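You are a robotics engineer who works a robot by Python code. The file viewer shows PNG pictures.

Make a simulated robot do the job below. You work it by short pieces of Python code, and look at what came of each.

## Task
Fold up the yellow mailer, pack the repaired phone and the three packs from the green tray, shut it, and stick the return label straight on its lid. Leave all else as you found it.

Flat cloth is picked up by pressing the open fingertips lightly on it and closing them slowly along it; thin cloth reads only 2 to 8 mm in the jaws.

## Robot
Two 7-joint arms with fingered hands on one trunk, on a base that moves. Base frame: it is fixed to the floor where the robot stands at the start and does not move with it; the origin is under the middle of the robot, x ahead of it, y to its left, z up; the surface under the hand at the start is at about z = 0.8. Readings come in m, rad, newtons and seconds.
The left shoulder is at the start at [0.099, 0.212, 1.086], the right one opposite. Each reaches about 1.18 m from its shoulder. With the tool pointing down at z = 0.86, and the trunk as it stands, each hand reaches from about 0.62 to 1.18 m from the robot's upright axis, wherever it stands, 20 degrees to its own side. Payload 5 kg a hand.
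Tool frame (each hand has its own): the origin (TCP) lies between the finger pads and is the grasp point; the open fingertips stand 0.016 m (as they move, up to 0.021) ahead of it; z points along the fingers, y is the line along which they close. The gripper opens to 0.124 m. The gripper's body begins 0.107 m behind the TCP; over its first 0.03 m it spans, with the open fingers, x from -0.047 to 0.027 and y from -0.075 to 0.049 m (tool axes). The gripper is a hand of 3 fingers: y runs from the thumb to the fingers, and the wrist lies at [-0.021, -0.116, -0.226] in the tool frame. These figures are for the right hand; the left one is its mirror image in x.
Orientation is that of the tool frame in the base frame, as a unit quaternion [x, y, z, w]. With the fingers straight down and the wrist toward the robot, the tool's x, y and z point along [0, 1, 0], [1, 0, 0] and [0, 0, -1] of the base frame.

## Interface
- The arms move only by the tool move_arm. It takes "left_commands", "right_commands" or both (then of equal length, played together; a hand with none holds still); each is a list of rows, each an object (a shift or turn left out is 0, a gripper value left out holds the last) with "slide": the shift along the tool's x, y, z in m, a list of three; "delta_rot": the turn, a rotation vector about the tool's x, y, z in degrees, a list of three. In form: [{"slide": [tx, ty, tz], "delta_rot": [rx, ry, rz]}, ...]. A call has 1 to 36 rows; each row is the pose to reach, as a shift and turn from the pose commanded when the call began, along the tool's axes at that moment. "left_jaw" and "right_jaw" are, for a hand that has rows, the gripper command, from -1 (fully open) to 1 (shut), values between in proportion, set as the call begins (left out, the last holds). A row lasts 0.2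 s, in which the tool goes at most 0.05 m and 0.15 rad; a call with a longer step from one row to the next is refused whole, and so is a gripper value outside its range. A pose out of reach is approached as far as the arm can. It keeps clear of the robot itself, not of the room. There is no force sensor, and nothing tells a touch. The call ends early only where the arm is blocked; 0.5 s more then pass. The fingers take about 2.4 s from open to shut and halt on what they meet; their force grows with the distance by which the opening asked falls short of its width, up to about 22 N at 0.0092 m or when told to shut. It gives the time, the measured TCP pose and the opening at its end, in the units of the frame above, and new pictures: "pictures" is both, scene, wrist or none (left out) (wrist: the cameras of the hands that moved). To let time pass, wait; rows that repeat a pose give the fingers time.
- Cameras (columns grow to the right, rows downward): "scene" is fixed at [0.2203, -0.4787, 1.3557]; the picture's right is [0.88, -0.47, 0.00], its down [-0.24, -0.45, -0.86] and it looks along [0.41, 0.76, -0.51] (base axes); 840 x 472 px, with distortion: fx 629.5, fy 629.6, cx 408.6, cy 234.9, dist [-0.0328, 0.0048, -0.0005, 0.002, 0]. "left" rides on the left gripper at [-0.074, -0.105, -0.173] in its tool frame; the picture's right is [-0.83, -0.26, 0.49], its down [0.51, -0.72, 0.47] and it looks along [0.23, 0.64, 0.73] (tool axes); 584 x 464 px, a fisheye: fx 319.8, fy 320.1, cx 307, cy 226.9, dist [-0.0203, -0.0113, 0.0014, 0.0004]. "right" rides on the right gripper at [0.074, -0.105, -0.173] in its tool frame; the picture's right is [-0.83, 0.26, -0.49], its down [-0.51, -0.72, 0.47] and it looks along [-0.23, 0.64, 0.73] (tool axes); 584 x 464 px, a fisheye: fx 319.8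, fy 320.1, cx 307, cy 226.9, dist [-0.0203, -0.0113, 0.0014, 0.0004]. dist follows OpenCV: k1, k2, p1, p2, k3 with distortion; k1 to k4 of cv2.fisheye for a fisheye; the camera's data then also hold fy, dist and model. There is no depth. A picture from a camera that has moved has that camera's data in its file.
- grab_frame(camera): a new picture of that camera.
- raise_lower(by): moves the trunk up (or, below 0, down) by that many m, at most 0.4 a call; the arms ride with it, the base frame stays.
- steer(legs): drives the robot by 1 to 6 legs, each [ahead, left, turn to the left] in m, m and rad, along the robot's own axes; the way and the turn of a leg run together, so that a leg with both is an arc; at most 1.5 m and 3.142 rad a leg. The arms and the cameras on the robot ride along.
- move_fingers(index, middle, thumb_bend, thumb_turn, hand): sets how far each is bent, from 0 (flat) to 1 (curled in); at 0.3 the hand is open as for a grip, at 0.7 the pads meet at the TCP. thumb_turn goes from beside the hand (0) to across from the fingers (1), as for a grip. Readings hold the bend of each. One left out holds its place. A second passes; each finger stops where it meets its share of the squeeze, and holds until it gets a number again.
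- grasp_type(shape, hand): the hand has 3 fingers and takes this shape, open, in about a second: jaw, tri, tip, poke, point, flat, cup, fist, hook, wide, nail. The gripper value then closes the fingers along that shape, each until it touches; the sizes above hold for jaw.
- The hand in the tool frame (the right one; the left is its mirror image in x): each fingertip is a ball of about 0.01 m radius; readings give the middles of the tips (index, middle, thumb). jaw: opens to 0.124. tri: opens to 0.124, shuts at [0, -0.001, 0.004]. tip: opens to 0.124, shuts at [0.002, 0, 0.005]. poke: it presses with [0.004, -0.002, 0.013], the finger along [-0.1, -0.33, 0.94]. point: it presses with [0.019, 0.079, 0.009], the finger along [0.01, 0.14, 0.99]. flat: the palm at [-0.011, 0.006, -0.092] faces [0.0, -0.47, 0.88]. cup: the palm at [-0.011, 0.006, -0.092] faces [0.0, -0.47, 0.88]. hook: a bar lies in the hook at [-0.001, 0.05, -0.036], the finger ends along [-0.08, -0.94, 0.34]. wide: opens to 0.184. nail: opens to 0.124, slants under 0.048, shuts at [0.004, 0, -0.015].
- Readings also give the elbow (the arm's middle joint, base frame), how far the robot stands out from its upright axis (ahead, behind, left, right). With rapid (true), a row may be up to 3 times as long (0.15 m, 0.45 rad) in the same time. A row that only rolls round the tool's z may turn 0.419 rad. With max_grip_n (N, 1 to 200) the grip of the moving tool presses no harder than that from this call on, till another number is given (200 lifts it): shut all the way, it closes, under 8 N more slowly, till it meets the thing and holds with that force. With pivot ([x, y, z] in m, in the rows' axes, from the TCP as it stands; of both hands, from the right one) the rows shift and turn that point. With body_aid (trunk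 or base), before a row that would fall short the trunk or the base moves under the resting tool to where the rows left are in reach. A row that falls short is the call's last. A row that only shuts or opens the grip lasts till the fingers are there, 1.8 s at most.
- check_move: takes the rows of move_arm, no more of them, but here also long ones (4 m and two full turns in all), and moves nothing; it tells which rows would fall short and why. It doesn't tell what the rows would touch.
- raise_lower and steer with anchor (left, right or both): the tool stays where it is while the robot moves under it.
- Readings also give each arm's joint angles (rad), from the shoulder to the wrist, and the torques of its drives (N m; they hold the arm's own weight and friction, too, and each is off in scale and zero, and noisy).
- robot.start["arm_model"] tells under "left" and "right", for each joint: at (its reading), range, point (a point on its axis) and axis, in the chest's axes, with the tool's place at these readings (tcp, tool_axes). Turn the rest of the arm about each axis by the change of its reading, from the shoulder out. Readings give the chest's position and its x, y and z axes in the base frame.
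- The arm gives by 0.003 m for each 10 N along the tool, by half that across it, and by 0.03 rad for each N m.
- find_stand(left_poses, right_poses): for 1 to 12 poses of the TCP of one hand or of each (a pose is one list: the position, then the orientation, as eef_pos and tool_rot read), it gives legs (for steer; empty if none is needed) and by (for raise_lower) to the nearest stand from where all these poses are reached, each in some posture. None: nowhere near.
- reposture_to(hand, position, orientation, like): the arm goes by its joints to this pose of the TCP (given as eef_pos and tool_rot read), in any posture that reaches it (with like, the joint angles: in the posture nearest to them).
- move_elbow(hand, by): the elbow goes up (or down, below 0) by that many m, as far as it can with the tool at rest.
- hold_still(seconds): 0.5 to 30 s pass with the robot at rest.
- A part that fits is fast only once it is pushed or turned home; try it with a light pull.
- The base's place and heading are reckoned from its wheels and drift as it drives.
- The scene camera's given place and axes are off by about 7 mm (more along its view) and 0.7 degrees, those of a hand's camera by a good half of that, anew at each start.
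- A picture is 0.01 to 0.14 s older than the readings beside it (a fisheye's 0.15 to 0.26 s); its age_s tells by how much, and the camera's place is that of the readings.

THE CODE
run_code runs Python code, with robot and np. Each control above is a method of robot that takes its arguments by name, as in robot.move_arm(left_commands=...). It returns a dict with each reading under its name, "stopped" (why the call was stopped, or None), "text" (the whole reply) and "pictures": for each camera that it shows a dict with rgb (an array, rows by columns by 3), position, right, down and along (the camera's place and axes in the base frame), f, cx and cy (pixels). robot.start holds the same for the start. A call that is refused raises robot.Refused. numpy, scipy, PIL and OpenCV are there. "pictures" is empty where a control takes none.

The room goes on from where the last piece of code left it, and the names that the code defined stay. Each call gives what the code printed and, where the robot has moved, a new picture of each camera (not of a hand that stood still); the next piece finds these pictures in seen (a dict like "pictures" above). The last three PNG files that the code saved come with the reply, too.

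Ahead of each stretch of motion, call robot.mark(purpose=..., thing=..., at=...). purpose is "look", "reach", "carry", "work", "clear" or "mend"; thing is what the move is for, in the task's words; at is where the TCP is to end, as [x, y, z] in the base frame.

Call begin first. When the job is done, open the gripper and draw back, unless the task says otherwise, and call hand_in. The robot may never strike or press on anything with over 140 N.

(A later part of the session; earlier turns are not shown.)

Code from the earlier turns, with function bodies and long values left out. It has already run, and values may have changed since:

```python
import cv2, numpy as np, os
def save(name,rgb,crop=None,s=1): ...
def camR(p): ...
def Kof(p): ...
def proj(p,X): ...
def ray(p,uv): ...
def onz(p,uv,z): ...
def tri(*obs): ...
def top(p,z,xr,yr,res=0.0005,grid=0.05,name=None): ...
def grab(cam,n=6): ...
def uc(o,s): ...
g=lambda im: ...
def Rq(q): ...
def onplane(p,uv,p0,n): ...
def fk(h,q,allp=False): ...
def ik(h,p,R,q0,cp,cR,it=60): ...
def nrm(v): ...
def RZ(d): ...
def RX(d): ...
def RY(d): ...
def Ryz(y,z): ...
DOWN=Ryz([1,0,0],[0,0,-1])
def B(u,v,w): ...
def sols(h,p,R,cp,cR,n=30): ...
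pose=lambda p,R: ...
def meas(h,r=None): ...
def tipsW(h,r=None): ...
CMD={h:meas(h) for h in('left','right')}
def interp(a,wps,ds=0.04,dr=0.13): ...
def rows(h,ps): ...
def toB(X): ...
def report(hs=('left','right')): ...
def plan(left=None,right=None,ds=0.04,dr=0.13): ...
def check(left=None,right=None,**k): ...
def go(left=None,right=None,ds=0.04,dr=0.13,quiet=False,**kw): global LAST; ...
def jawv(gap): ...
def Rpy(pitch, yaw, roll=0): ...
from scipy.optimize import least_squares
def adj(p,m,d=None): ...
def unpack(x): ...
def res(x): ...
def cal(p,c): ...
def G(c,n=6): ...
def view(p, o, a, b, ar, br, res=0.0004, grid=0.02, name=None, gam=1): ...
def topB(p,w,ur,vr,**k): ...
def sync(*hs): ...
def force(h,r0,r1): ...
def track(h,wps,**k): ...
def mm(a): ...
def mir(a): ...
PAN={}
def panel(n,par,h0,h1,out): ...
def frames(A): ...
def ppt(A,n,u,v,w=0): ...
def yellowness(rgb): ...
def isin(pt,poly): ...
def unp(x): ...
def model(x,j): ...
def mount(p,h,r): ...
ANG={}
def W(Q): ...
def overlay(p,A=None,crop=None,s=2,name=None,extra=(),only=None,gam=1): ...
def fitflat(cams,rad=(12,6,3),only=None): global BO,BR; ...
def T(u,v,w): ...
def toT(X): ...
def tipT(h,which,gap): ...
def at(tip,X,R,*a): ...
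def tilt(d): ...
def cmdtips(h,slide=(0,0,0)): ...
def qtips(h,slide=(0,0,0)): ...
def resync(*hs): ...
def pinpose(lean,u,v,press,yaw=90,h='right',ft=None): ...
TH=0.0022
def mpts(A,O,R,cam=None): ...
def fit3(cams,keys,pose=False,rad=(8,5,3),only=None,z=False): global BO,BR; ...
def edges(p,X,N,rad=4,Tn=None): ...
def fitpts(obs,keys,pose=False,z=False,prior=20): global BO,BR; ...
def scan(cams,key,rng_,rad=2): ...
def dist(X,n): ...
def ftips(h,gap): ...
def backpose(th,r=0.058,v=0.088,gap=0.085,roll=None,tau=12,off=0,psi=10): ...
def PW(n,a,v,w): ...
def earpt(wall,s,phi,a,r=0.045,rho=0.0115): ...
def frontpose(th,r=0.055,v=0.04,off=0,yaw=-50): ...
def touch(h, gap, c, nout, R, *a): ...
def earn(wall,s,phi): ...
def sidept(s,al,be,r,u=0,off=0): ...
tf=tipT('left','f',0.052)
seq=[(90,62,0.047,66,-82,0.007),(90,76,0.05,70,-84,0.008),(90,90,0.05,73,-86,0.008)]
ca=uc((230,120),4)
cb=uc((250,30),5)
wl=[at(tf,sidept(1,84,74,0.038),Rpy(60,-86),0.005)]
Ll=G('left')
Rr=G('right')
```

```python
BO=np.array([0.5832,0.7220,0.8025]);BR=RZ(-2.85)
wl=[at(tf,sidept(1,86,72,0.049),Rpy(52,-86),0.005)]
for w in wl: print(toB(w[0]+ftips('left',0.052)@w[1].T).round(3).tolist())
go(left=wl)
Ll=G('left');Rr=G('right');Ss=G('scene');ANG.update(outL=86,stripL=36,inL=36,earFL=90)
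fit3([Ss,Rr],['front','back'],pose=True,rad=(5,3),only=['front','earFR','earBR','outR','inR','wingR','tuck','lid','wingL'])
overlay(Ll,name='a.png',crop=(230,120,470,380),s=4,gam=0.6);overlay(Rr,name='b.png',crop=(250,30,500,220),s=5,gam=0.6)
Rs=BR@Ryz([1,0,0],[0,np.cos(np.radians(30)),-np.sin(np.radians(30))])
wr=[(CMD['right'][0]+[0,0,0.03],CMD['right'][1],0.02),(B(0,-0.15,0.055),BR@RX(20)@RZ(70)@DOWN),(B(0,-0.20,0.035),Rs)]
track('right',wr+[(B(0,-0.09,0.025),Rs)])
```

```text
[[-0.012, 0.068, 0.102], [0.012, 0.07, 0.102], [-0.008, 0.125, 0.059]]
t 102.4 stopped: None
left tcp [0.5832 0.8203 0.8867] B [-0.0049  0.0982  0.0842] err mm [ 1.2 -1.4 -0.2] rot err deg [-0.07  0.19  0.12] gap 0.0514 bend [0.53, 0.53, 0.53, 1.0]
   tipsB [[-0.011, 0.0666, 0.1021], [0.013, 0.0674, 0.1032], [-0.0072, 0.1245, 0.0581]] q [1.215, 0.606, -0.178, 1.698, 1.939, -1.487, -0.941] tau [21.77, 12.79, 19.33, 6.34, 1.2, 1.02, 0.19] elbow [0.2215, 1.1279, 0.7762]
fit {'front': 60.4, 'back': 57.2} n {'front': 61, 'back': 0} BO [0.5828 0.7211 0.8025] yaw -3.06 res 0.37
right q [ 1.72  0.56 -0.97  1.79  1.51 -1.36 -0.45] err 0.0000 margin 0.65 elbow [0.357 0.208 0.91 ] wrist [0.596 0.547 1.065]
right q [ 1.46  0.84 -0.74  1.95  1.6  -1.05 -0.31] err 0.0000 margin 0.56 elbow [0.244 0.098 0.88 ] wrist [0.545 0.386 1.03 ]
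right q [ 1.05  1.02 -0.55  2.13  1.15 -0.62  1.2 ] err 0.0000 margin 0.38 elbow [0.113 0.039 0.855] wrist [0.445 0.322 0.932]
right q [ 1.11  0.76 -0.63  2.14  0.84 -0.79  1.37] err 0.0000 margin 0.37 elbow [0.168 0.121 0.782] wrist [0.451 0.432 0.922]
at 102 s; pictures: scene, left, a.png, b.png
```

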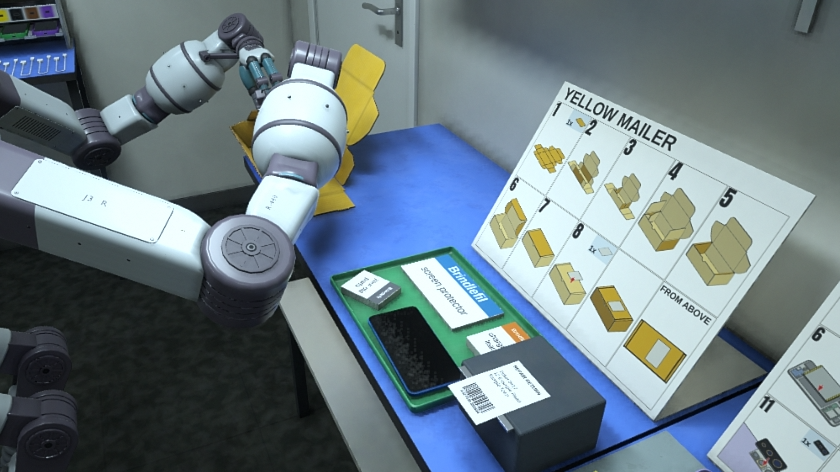

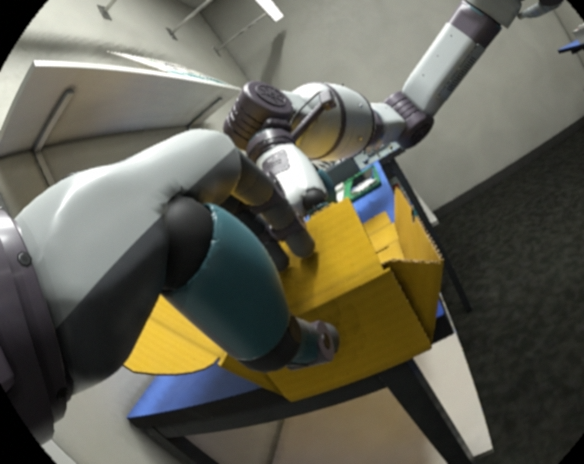

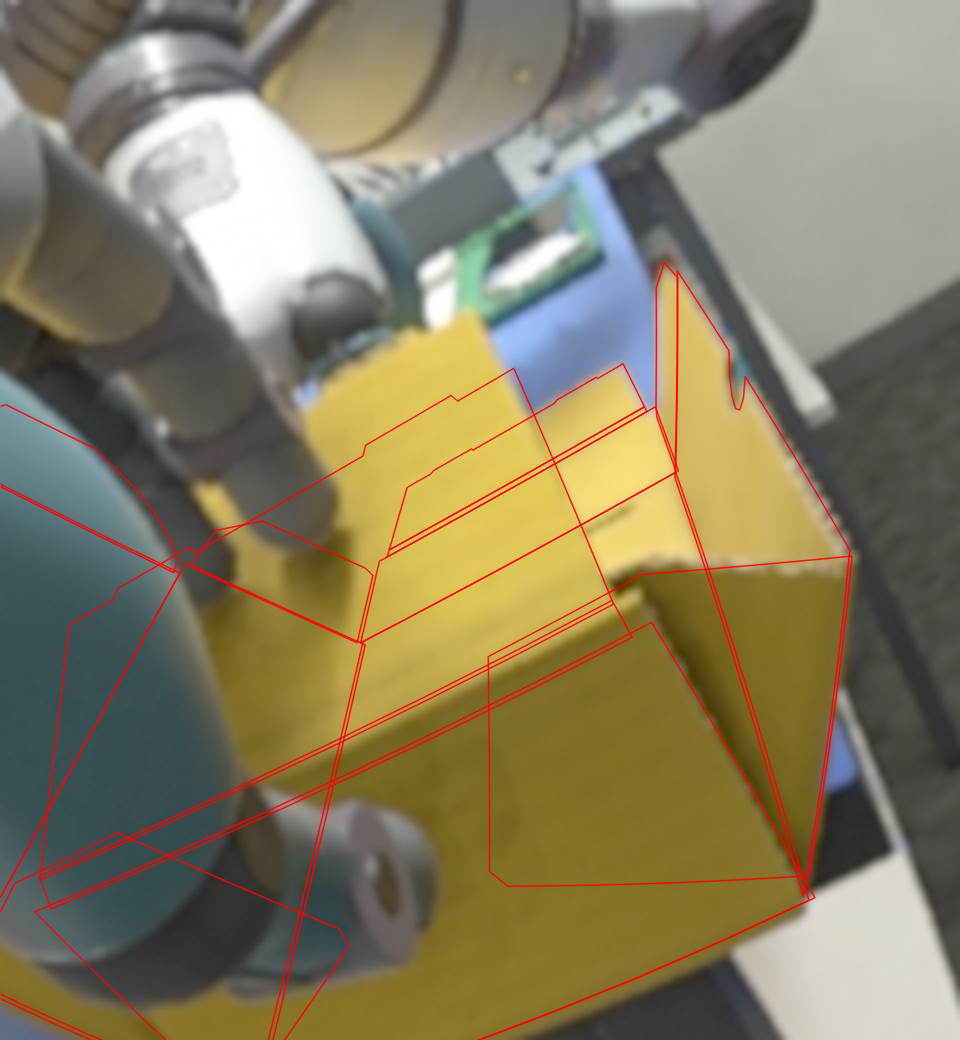

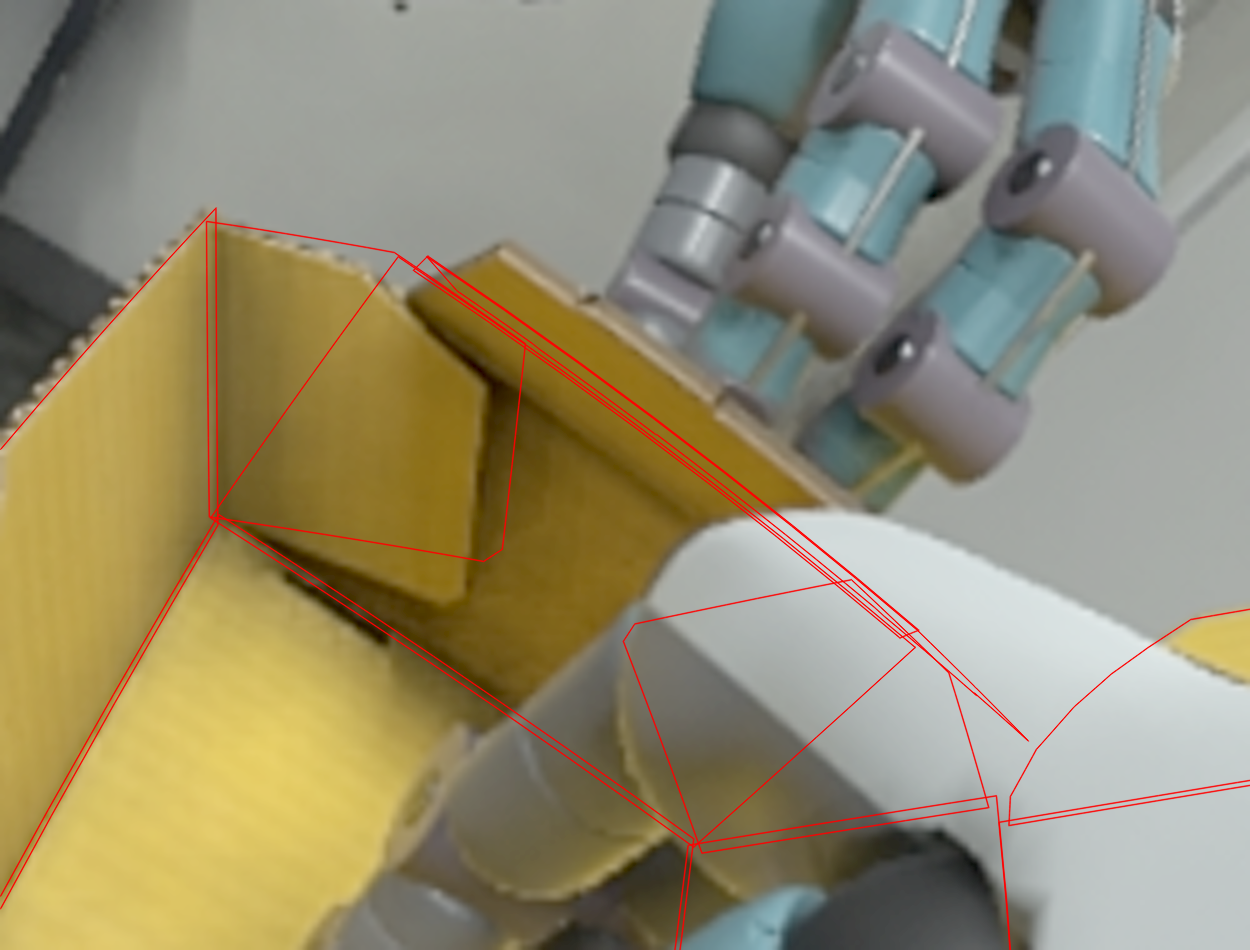

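```python
wl=[at(tf,sidept(1,76,40,0.045),Rpy(50,-86),0.009)]
for w in wl: print(toB(w[0]+ftips('left',0.052)@w[1].T).round(3).tolist())
go(left=wl,quiet=True)
robot.mark(purpose='reach',thing='yellow mailer, front and back walls',at=B(0,-0.085,0.022).tolist())
wr=[(CMD['right'][0]+[0,0,0.03],CMD['right'][1],0.02),(B(0,-0.16,0.055),BR@RX(20)@RZ(70)@DOWN),(B(0,-0.195,0.035),Rs)]
go(right=wr,quiet=True)
LAST=robot.grasp_type(shape='wide',hand='right');report();print(LAST['right_fingertips'])
Ll=G('left');Rr=G('right');Ss=G('scene');ANG.update(outL=77,stripL=20,inL=20,earFL=80,earBL=80)
fit3([Ss,Rr,Ll],['front','back','outL','stripL'],pose=True,rad=(8,5,3))
overlay(Ll,name='a.png',gam=0.7);overlay(Rr,name='b.png',gam=0.7);overlay(Ss,crop=(180,0,480,240),s=4,name='c.png')
```

```text
[[-0.012, 0.114, 0.118], [0.012, 0.116, 0.118], [-0.008, 0.17, 0.073]]
t 108.9 stopped: None
left tcp [0.5859 0.8659 0.9015] B [-0.0046  0.1448  0.099 ] err mm [ 1.5 -0.6  0.1] rot err deg [ 0.02 -0.2  -0.13] gap 0.0516 bend [0.54, 0.53, 0.53, 1.0]
   tipsB [[-0.011, 0.1138, 0.1179], [0.013, 0.1146, 0.1192], [-0.0065, 0.1703, 0.0721]] q [1.222, 0.634, -0.124, 1.644, 2.004, -1.545, -0.981] tau [22.18, 13.9, 19.19, 6.8, 1.21, 0.96, 0.06] elbow [0.2198, 1.1419, 0.7826]
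right tcp [0.573  0.5278 0.8386] B [ 0.0006 -0.1935  0.0361] err mm [0.7 1.4 1.1] rot err deg [ 0.03  0.18 -0.01] gap 0.1756 bend [0.15, 0.19, 0.0, 1.0]
   tipsB [[0.1, -0.2043, 0.053], [0.0973, -0.2145, 0.0292], [-0.101, -0.209, 0.0438]] q [1.058, 1.007, -0.55, 2.136, 1.129, -0.634, 1.213] tau [24.47, 23.04, 14.61, 6.21, 0.04, 1.48, -0.35] elbow [0.1182, 0.043, 0.8519]
[[0.0096, 0.0994, -0.0179], [-0.0162, 0.0967, -0.0148], [-0.0013, -0.1016, -0.0171]]
fit {'front': 60.2, 'back': 57.4, 'outL': 76.2, 'stripL': 8.8} n {'front': 130, 'back': 11, 'outL': 11, 'stripL': 2} BO [0.5823 0.709  0.8025] yaw -0.42 res 0.37
at 109 s; pictures: scene, right, left, a.png, b.png, c.png
```

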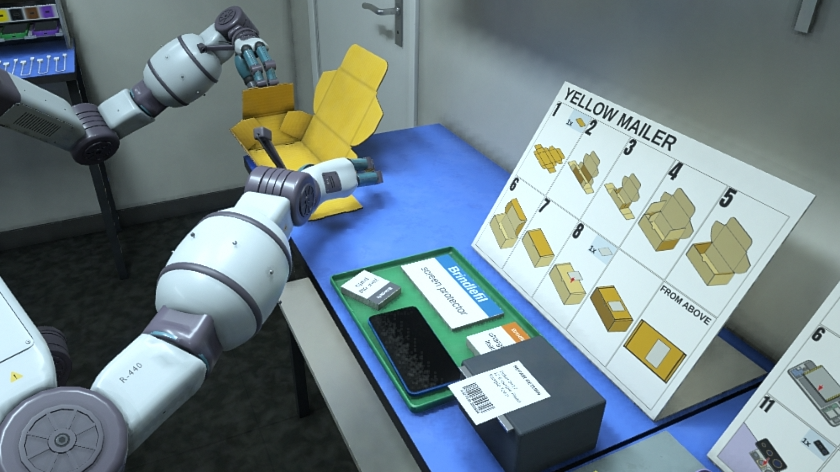

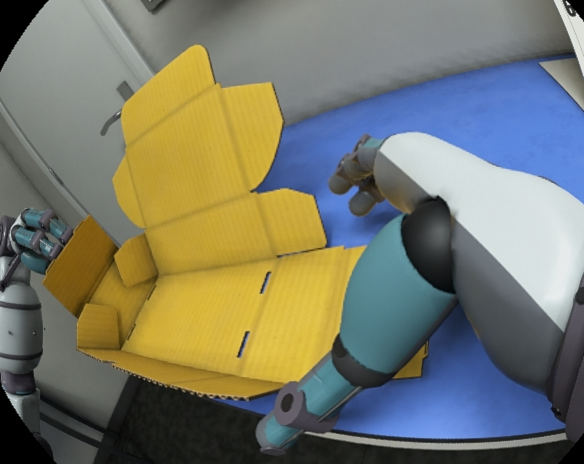

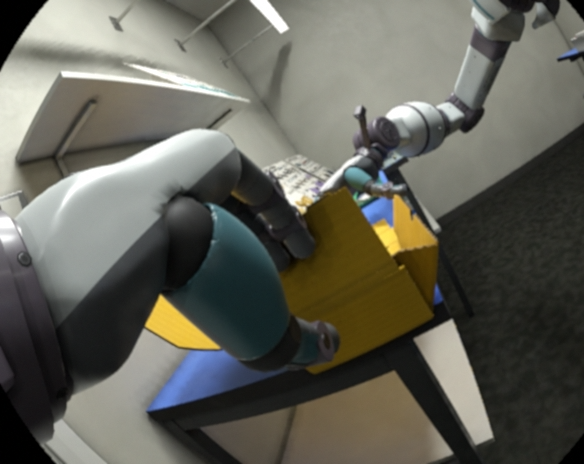

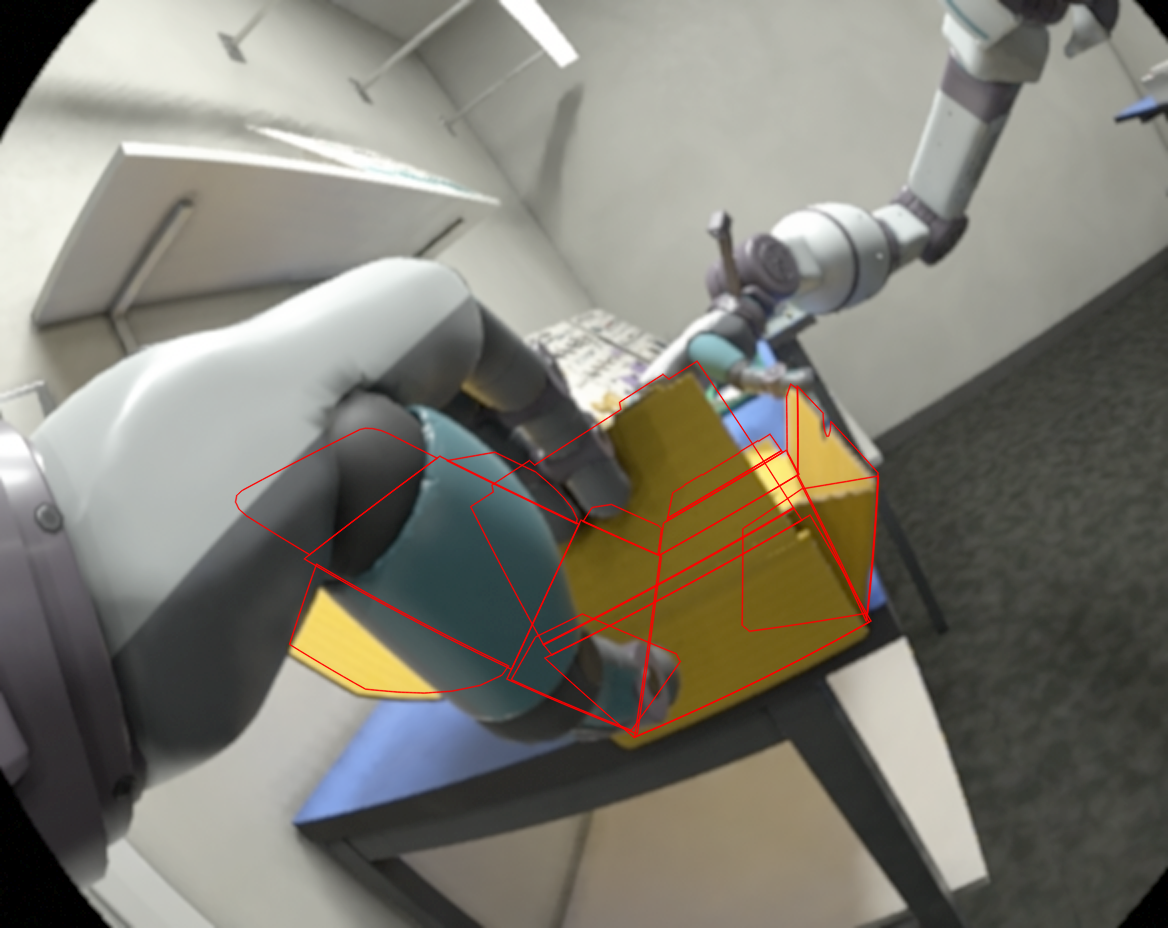

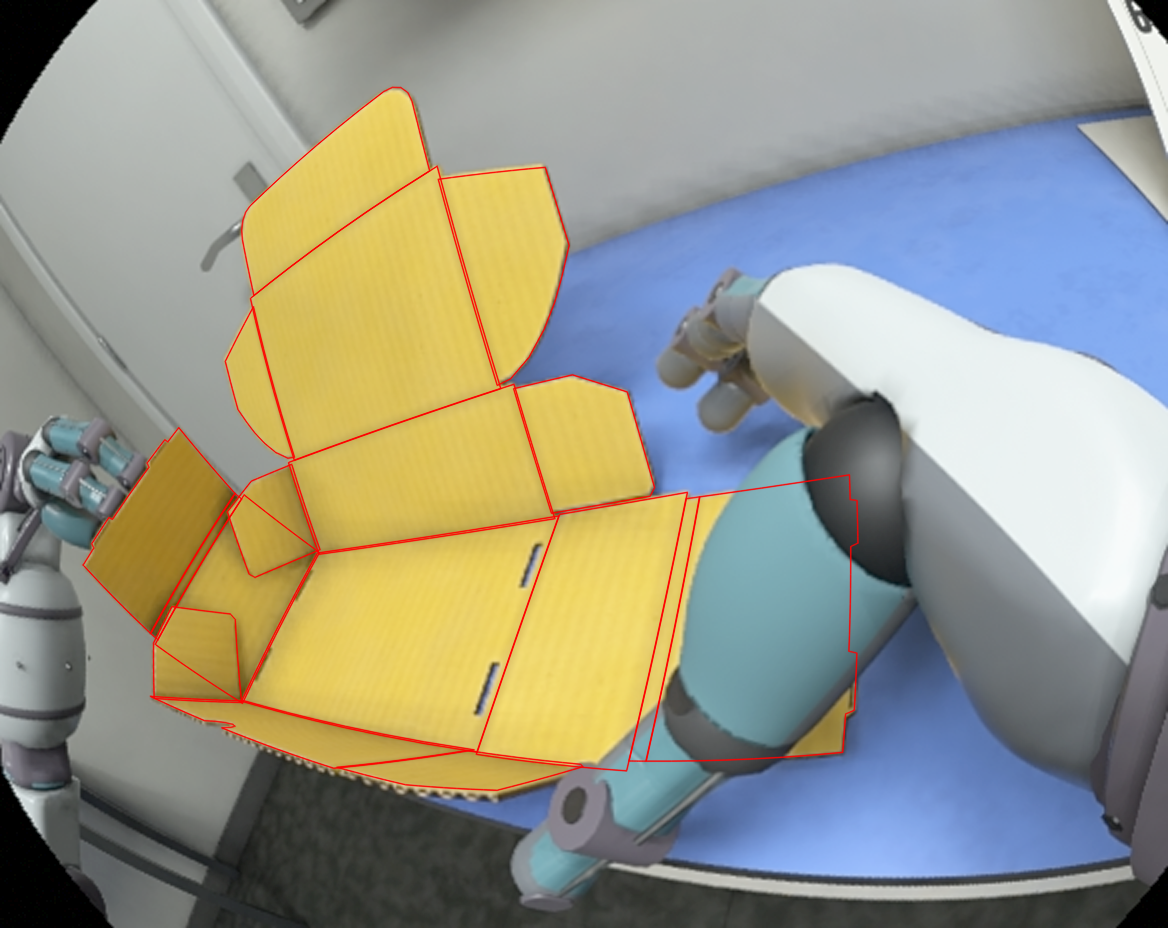

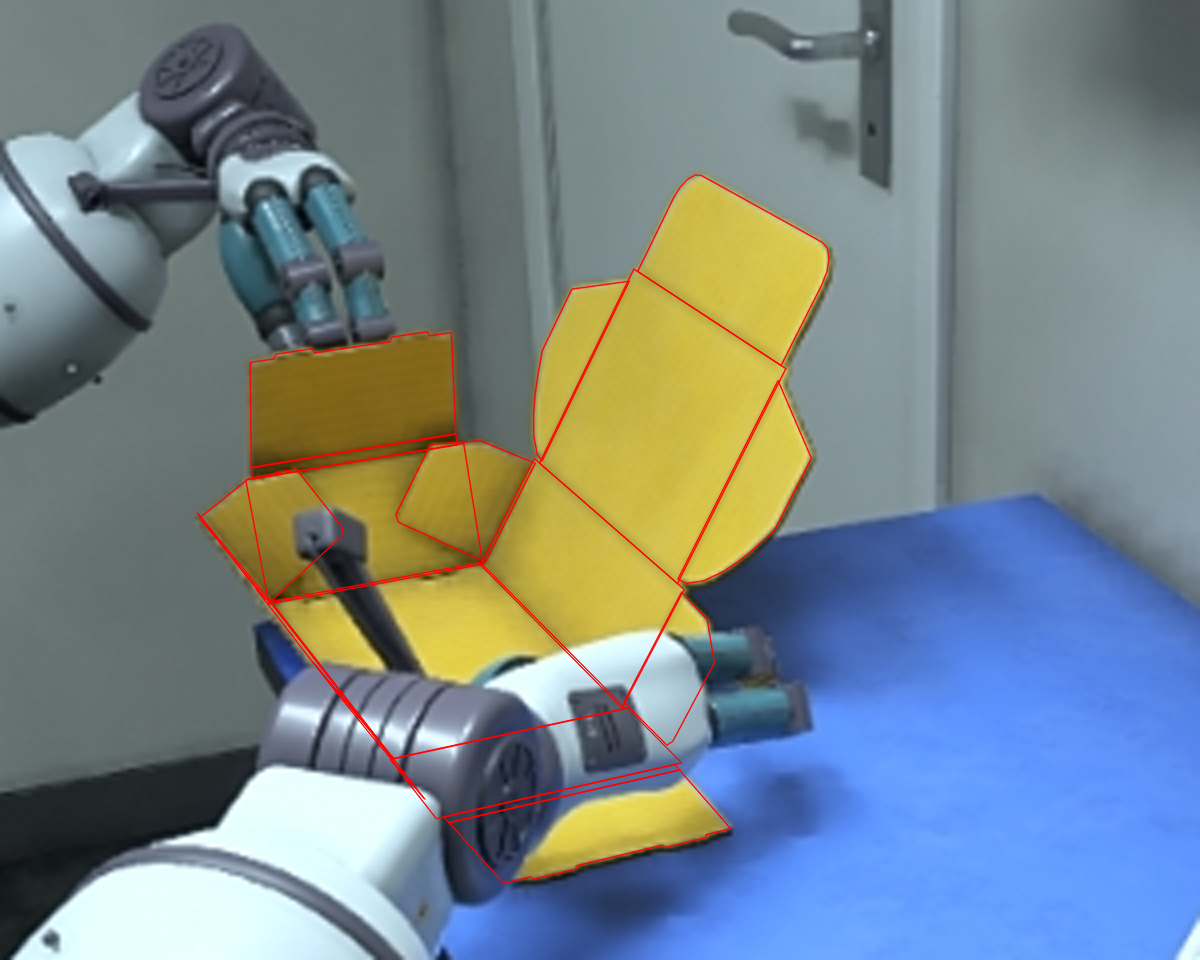

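```python
def chain(K,Ls,tip,sg):
    best=None
    for b in np.radians(np.arange(-10,80,1.)):
        an=np.array([0,-b,-1.8*b])*sg;v=np.array([np.sin(an)@Ls,np.cos(an)@Ls]);e=abs(np.linalg.norm(v)-np.linalg.norm(tip-K))+(0.001 if b<0 else 0)
        if best is None or e<best[0]: best=(e,an,v)
    e,an,v=best;d=tip-K;an=an+np.arctan2(d[0],d[1])-np.arctan2(v[0],v[1]);s=np.linalg.norm(d)/np.linalg.norm(v)
    return np.r_[[K],K+np.cumsum(np.c_[np.sin(an)*Ls,np.cos(an)*Ls],0)*s]
_hc={}
def handS(h,ft):
    key=(h,np.round(ft,3).tobytes())
    if key in _hc: return _hc[key]
    s=1 if h=='right' else -1;S=[]
    def cap(n,a,b,r0,r1,k=4):
        for t in np.linspace(0,1,k): S.append((n,np.array(a)*(1-t)+np.array(b)*t,r0*(1-t)+r1*t))
    for n,t,xk in(('index',ft[0],0.008*s),('middle',ft[1],-0.024*s)):
        J=chain(np.array([0.04,-0.094]),np.array([0.058,0.031,0.016]),t[1:],1);xs=np.linspace(xk,t[0],4);J=np.c_[xs,J]
        cap(n+'1',J[0],J[1],0.014,0.013,6);cap(n+'2',J[1],J[2],0.013,0.0115);cap(n+'tip',J[2],J[3],0.0115,0.0105,3)
    J=chain(np.array([-0.033,-0.121]),np.array([0.062,0.043,0.025]),ft[2][1:],-1);J=np.c_[np.linspace(0.008*s,ft[2][0],4),J]
    cap('thumb1',J[0],J[1],0.022,0.018,6);cap('thumb2',J[1],J[2],0.014,0.013);cap('thumbtip',J[2],J[3],0.0115,0.0105,3)
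    for x in(0.008,-0.01,-0.028): cap('palm',(x*s,0.03,-0.103),(x*s,-0.045,-0.142),0.019,0.022,7)
    cap('wrist',(-0.021*s,-0.058,-0.149),(-0.021*s,-0.116,-0.226),0.036,0.052,5)
    cap('cam',(0.074*s,-0.105,-0.173),(0.02*s,-0.085,-0.185),0.02,0.012,4)
    _hc[key]=(np.array([a[0] for a in S]),np.array([a[1] for a in S]),np.array([a[2] for a in S]));return _hc[key]
def pdist(Q,poly):
    d=np.array([-cv2.pointPolygonTest((poly*1000).astype(np.float32),(float(q[0]*1000),float(q[1]*1000)),True)/1000 for q in Q])
    return np.hypot(np.maximum(d,0),Q[:,2]+TH/2)-TH/2
def clear(h,wps,ft,A=None,thr=0.006,other=None,start=None,step=False):
    F=frames(ANG if A is None else A)
    ps=interp(start or CMD[h],wps,0.012,0.1) if step else [w[:2] for w in wps];res={}
    for i,(p,R) in enumerate(ps):
        nm,C,rd=handS(h,ft);X=p+C@R.T;Xb=toB(X);out=[]
        for n,(Rp,t) in F.items():
            Q=(Xb-t)@Rp;k=np.abs(Q[:,2])<rd+0.02
            if k.any(): d=pdist(Q[k],PAN[n]['out'])-rd[k];j=d.argmin();out.append((d[j],nm[k][j],n))
        Xt=toT(X);d=np.linalg.norm(np.c_[np.maximum(-Xt[:,0],0),np.maximum(Xt[:,1],0),np.maximum(np.maximum(Xt[:,2],-0.07-Xt[:,2]),0)],axis=1)-rd;j=d.argmin();out.append((d[j],nm[j],'table'))
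        if other is not None:
            o,(po,Ro),fo=other;n2,C2,r2_=handS(o,fo);D=np.linalg.norm(X[:,None]-(po+C2@Ro.T)[None],axis=2)-rd[:,None]-r2_[None];j,k=np.unravel_index(D.argmin(),D.shape);out.append((D[j,k]-0.006,nm[j],o+' '+n2[k]))
        out=[o for o in out if o[0]<thr]
        if step:
            for d,a,b in out:
                if (a,b) not in res or d<res[(a,b)][0]: res[(a,b)]=(d,i)
        else: print(i,[(str(a),b,round(d*1000)) for d,a,b in sorted(out)])
    if step: print(len(ps),'steps',[(str(a),b,round(d*1000),i) for (a,b),(d,i) in res.items()])
ft=ftips('left',0.052)
pp=pinpose(0,0.0,0.068,0.0055,yaw=-90,h='left',ft=ft);ph=pinpose(0,0.0,0.068,-0.012,yaw=-90,h='left',ft=ft)
print(toB(pp[0]+ft@pp[1].T))
wl=[at(tf,B(0,0.155,0.15),Rpy(66,-88),0.02),at(tf,B(0,0.12,0.16),Rpy(86,-90),0.03),(ph[0]+BR@[0,0.01,0.125],ph[1]),ph,pp+(0.006,)]
clear('left',wl,ft,dict(ANG,outL=55,stripL=6,inL=6),step=True,other=('right',CMD['right'],np.array(LAST['right_fingertips'])));track('left',wl)
```

```text
[[-0.0085 -0.0035  0.0053]
 [ 0.016  -0.0035  0.0053]
 [ 0.      0.068   0.0053]]
31 steps [('indextip', 'base', -5, 30), ('indextip', 'table', -3, 30)]
left q [ 1.38  0.74 -0.22  1.69  1.91 -1.64 -0.84] err 0.0000 margin 0.37 elbow [0.241 1.178 0.847] wrist [0.594 1.096 1.102]
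left q [ 1.61  0.71 -0.45  1.74  1.73 -1.79 -0.7 ] err 0.0000 margin 0.22 elbow [0.298 1.163 0.906] wrist [0.602 0.996 1.182]
left q [ 1.67  0.56 -0.58  1.77  1.6  -1.74 -0.56] err 0.0000 margin 0.26 elbow [0.346 1.1   0.903] wrist [0.605 0.87  1.179]
left q [ 1.49  0.58 -0.62  1.79  1.49 -1.62 -0.67] err 0.0000 margin 0.39 elbow [0.304 1.106 0.841] wrist [0.605 0.86  1.054]
left q [ 1.47  0.58 -0.63  1.79  1.48 -1.6  -0.69] err 0.0000 margin 0.41 elbow [0.298 1.107 0.834] wrist [0.605 0.86  1.036]
at 109 s; pictures: none, as the robot has not moved
```

```python
robot.mark(purpose='reach',thing='yellow mailer, base',at=pp[0].tolist())
go(left=wl)
Ll=G('left');Rr=G('right');Ss=G('scene')
fit3([Ss,Rr,Ll],['front','back'],pose=True,rad=(6,4,3),only=['front','earFR','earBR','outR','inR','wingR','tuck','lid','wingL','base'])
ANG.update(stripL=6,inL=6);scan([Ss,Rr],'outL',range(36,76,3));fit3([Ss,Rr],['outL','stripL'],rad=(5,3),only=['outL','inL'])
overlay(Rr,name='b.png',gam=0.7);overlay(Ss,crop=(180,0,480,240),s=4,name='c.png')
```

```text
t 112.6 stopped: None
left tcp [0.5823 0.741  0.8193] B [-0.0002  0.032   0.0168] err mm [-0.2 -0.   7. ] rot err deg [ 0.68 -0.12  0.07] gap 0.0524 bend [0.54, 0.53, 0.53, 1.0]
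   tipsB [[-0.0085, -0.0035, 0.0118], [0.0155, -0.0048, 0.0122], [-0.0003, 0.0688, 0.0141]] q [1.513, 0.616, -0.686, 1.791, 1.506, -1.566, -0.674] tau [17.2, 6.83, 14.51, 1.82, 0.12, -0.27, -0.17] elbow [0.3028, 1.1184, 0.8512]
fit {'front': 59.4, 'back': 57.4} n {'front': 93, 'back': 0} BO [0.5815 0.7089 0.8025] yaw -0.43 res 0.45
outL 57.0 [518, 523, 529, 540, 549, 557, 568, 571, 570, 563, 563, 560, 553, 537]
fit {'outL': 52.6, 'stripL': 22.0} n {'outL': 6, 'stripL': 0} BO [0.5815 0.7089 0.8025] yaw -0.43 res 0.31
at 113 s; pictures: scene, left, b.png, c.png
```

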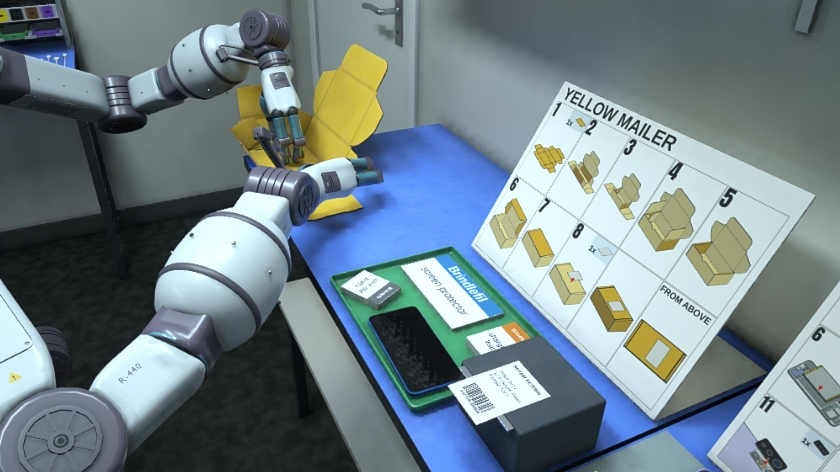

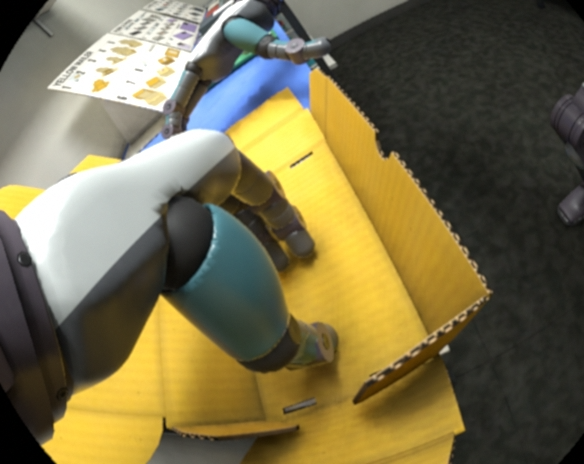

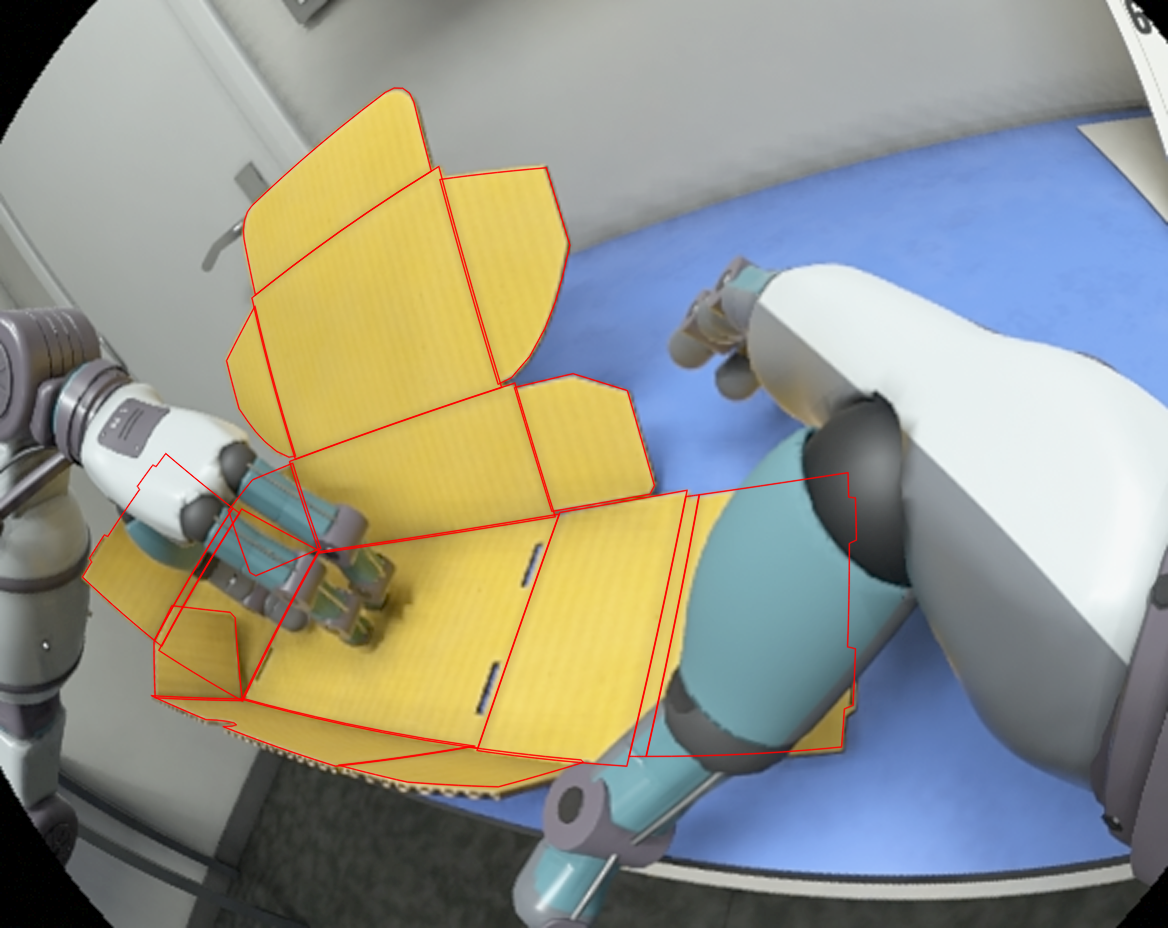

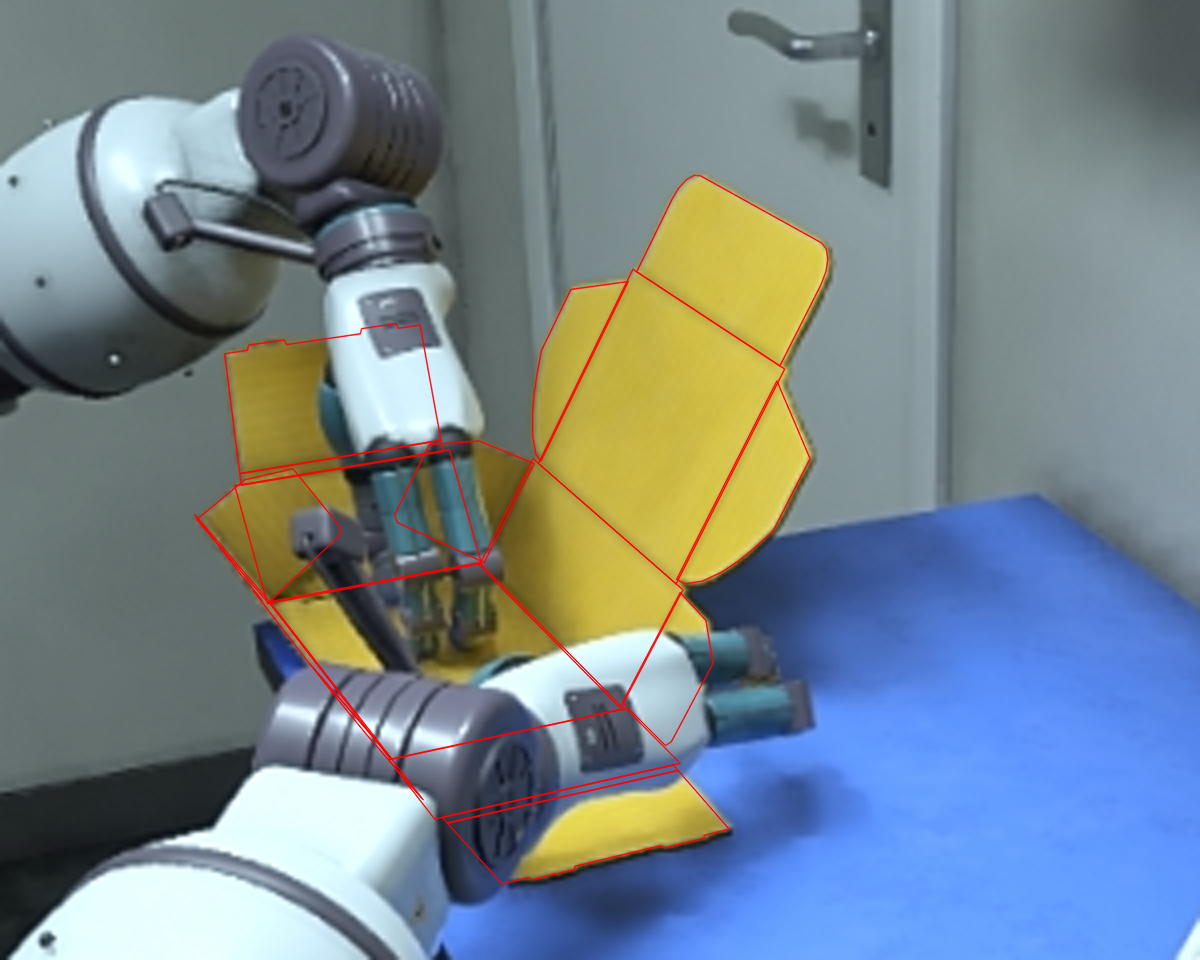

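```python
report(['right']);FTW=np.array(LAST['right_fingertips']);print(FTW)
def ftw(gap):
    f=ftips('right',gap);f[:,2]-=4.76*max(gap-0.11,0)**2;return f
def bothears(phi,tau=25,a=0.096,r=0.044):
    R=BR@Ryz([1,0,0],[0,np.cos(np.radians(tau)),-np.sin(np.radians(tau))])
    ct=earpt('front',-1,phi,-a,r);cb_=earpt('back',-1,phi,a,r);nb=earn('back',-1,phi)
    def f(x):
        ft=ftw(x[3]);X=x[:3]+ft@R.T
        return np.r_[X[2]-ct,((X[:2]-cb_)@nb).min(),0.15*np.linalg.norm(X[:2].mean(0)-cb_)]
    x=least_squares(f,np.r_[(ct+cb_)/2,0.1]).x
    return x[:3],R,x[3]
for f_ in(0,20,40,60,80,100,120,140,160,170):
    p,R,g=bothears(f_);print(f_,toB(p),round(g,4),toB(p+ftw(g)@R.T).round(3).tolist(),end=' ');clear('right',[(p,R)],ftw(g),dict(ANG,earFR=f_,earBR=f_),thr=0.003,other=('left',meas('left'),np.array(LAST['left_fingertips'])))
```

```text
t 112.6 stopped: None
right tcp [0.5717 0.5273 0.8395] B [-0.0084 -0.1816  0.037 ] err mm [-0.6  0.9  2. ] rot err deg [ 0.03  0.18 -0.01] gap 0.1832 bend [0.15, 0.16, 0.0, 1.0]
   tipsB [[0.0923, -0.1988, 0.0543], [0.0936, -0.2099, 0.0319], [-0.1121, -0.1936, 0.0473]] q [1.059, 1.007, -0.55, 2.136, 1.129, -0.635, 1.213] tau [24.74, 22.58, 14.09, 6.47, 0.21, 1.57, -0.31] elbow [0.1182, 0.043, 0.8519]
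[[ 0.009   0.1013 -0.0197]
 [-0.0159  0.1032 -0.018 ]
 [ 0.0003 -0.1031 -0.0195]]
0 [ 0.0032 -0.14    0.0186] 0.1642 [[0.095, -0.144, 0.03], [0.095, -0.155, 0.008], [-0.089, -0.149, 0.023]] 0 [('index2', 'earBR', -7), ('thumb2', 'earFR', -6), ('middletip', 'table', 0)]
20 [ 0.0041 -0.1504  0.0308] 0.1389 [[0.083, -0.146, 0.038], [0.083, -0.156, 0.016], [-0.075, -0.15, 0.031]] 0 [('thumbtip', 'earFR', -3), ('indextip', 'earBR', 0)]
40 [ 0.0052 -0.1498  0.0402] 0.1148 [[0.072, -0.142, 0.046], [0.072, -0.152, 0.024], [-0.062, -0.146, 0.039]] 0 [('indextip', 'earBR', 0), ('thumbtip', 'earFR', 0)]
60 [ 0.0067 -0.1411  0.0467] 0.0956 [[0.064, -0.133, 0.052], [0.064, -0.143, 0.03], [-0.051, -0.137, 0.045]] 0 [('indextip', 'earBR', -1), ('thumbtip', 'earFR', 0)]
80 [ 0.0068 -0.1293  0.0513] 0.0804 [[0.057, -0.121, 0.057], [0.057, -0.131, 0.035], [-0.043, -0.126, 0.05]] 0 [('indextip', 'earBR', -2), ('thumbtip', 'earFR', 2)]
100 [-0.0031 -0.1136  0.0536] 0.0537 [[0.033, -0.105, 0.059], [0.033, -0.116, 0.037], [-0.04, -0.11, 0.052]] 0 [('indextip', 'earBR', -1), ('thumbtip', 'earFR', 1)]
120 [-0.0009 -0.0968  0.0528] 0.0607 [[0.039, -0.089, 0.058], [0.039, -0.099, 0.036], [-0.041, -0.093, 0.051]] 0 [('indextip', 'earBR', 0), ('thumbtip', 'earFR', 0)]
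140 [-0.0007 -0.0824  0.0494] 0.0726 [[0.045, -0.074, 0.055], [0.045, -0.085, 0.033], [-0.047, -0.079, 0.048]] 0 [('middletip', 'earBR', 0), ('thumbtip', 'earFR', 0)]
160 [-0.0024 -0.0713  0.0437] 0.0887 [[0.051, -0.063, 0.049], [0.051, -0.073, 0.027], [-0.057, -0.068, 0.042]] 0 [('middletip', 'earBR', 0), ('thumbtip', 'earFR', 0)]
170 [-0.003  -0.0673  0.0402] 0.0993 [[0.056, -0.059, 0.046], [0.056, -0.07, 0.024], [-0.063, -0.064, 0.038]] 0 [('middle2', 'earBR', -1), ('thumbtip', 'earFR', 0)]
at 113 s; pictures: none, as the robot has not moved
```

```python
import inspect
S=G('scene');Rr=G('right');L=G('left')
overlay(S,crop=(250,0,750,330),s=2.4,name='s.png')
overlay(Rr,s=2,name='r.png')
overlay(L,s=2,name='l.png')
report()
print(ANG,BO)
```

```text
t 112.6 stopped: None
left tcp [0.5823 0.741  0.8193] B [0.0006 0.0322 0.0168] err mm [-0.2 -0.   7. ] rot err deg [ 0.68 -0.12  0.07] gap 0.0524 bend [0.54, 0.53, 0.53, 1.0]
   tipsB [[-0.0078, -0.0034, 0.0118], [0.0162, -0.0047, 0.0122], [0.0004, 0.0689, 0.0141]] q [1.513, 0.616, -0.686, 1.791, 1.506, -1.566, -0.674] tau [17.2, 6.83, 14.51, 1.82, 0.12, -0.27, -0.17] elbow [0.3028, 1.1184, 0.8512]
right tcp [0.5717 0.5273 0.8395] B [-0.0084 -0.1816  0.037 ] err mm [-0.6  0.9  2. ] rot err deg [ 0.03  0.18 -0.01] gap 0.1832 bend [0.15, 0.16, 0.0, 1.0]
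   tipsB [[0.0923, -0.1988, 0.0543], [0.0936, -0.2099, 0.0319], [-0.1121, -0.1936, 0.0473]] q [1.059, 1.007, -0.55, 2.136, 1.129, -0.635, 1.213] tau [24.74, 22.58, 14.09, 6.47, 0.21, 1.57, -0.31] elbow [0.1182, 0.043, 0.8519]
{'back': np.float64(57.40924519126636), 'lid': np.float64(1.0484716953287498), 'tuck': 0, 'earBL': 80, 'front': np.float64(59.42491679980578), 'earFL': 80, 'outL': np.float64(52.57218464728263), 'stripL': np.float64(21.960249368493916), 'inL': 6} [0.5815 0.7089 0.8025]
at 113 s; pictures: s.png, r.png, l.png
```

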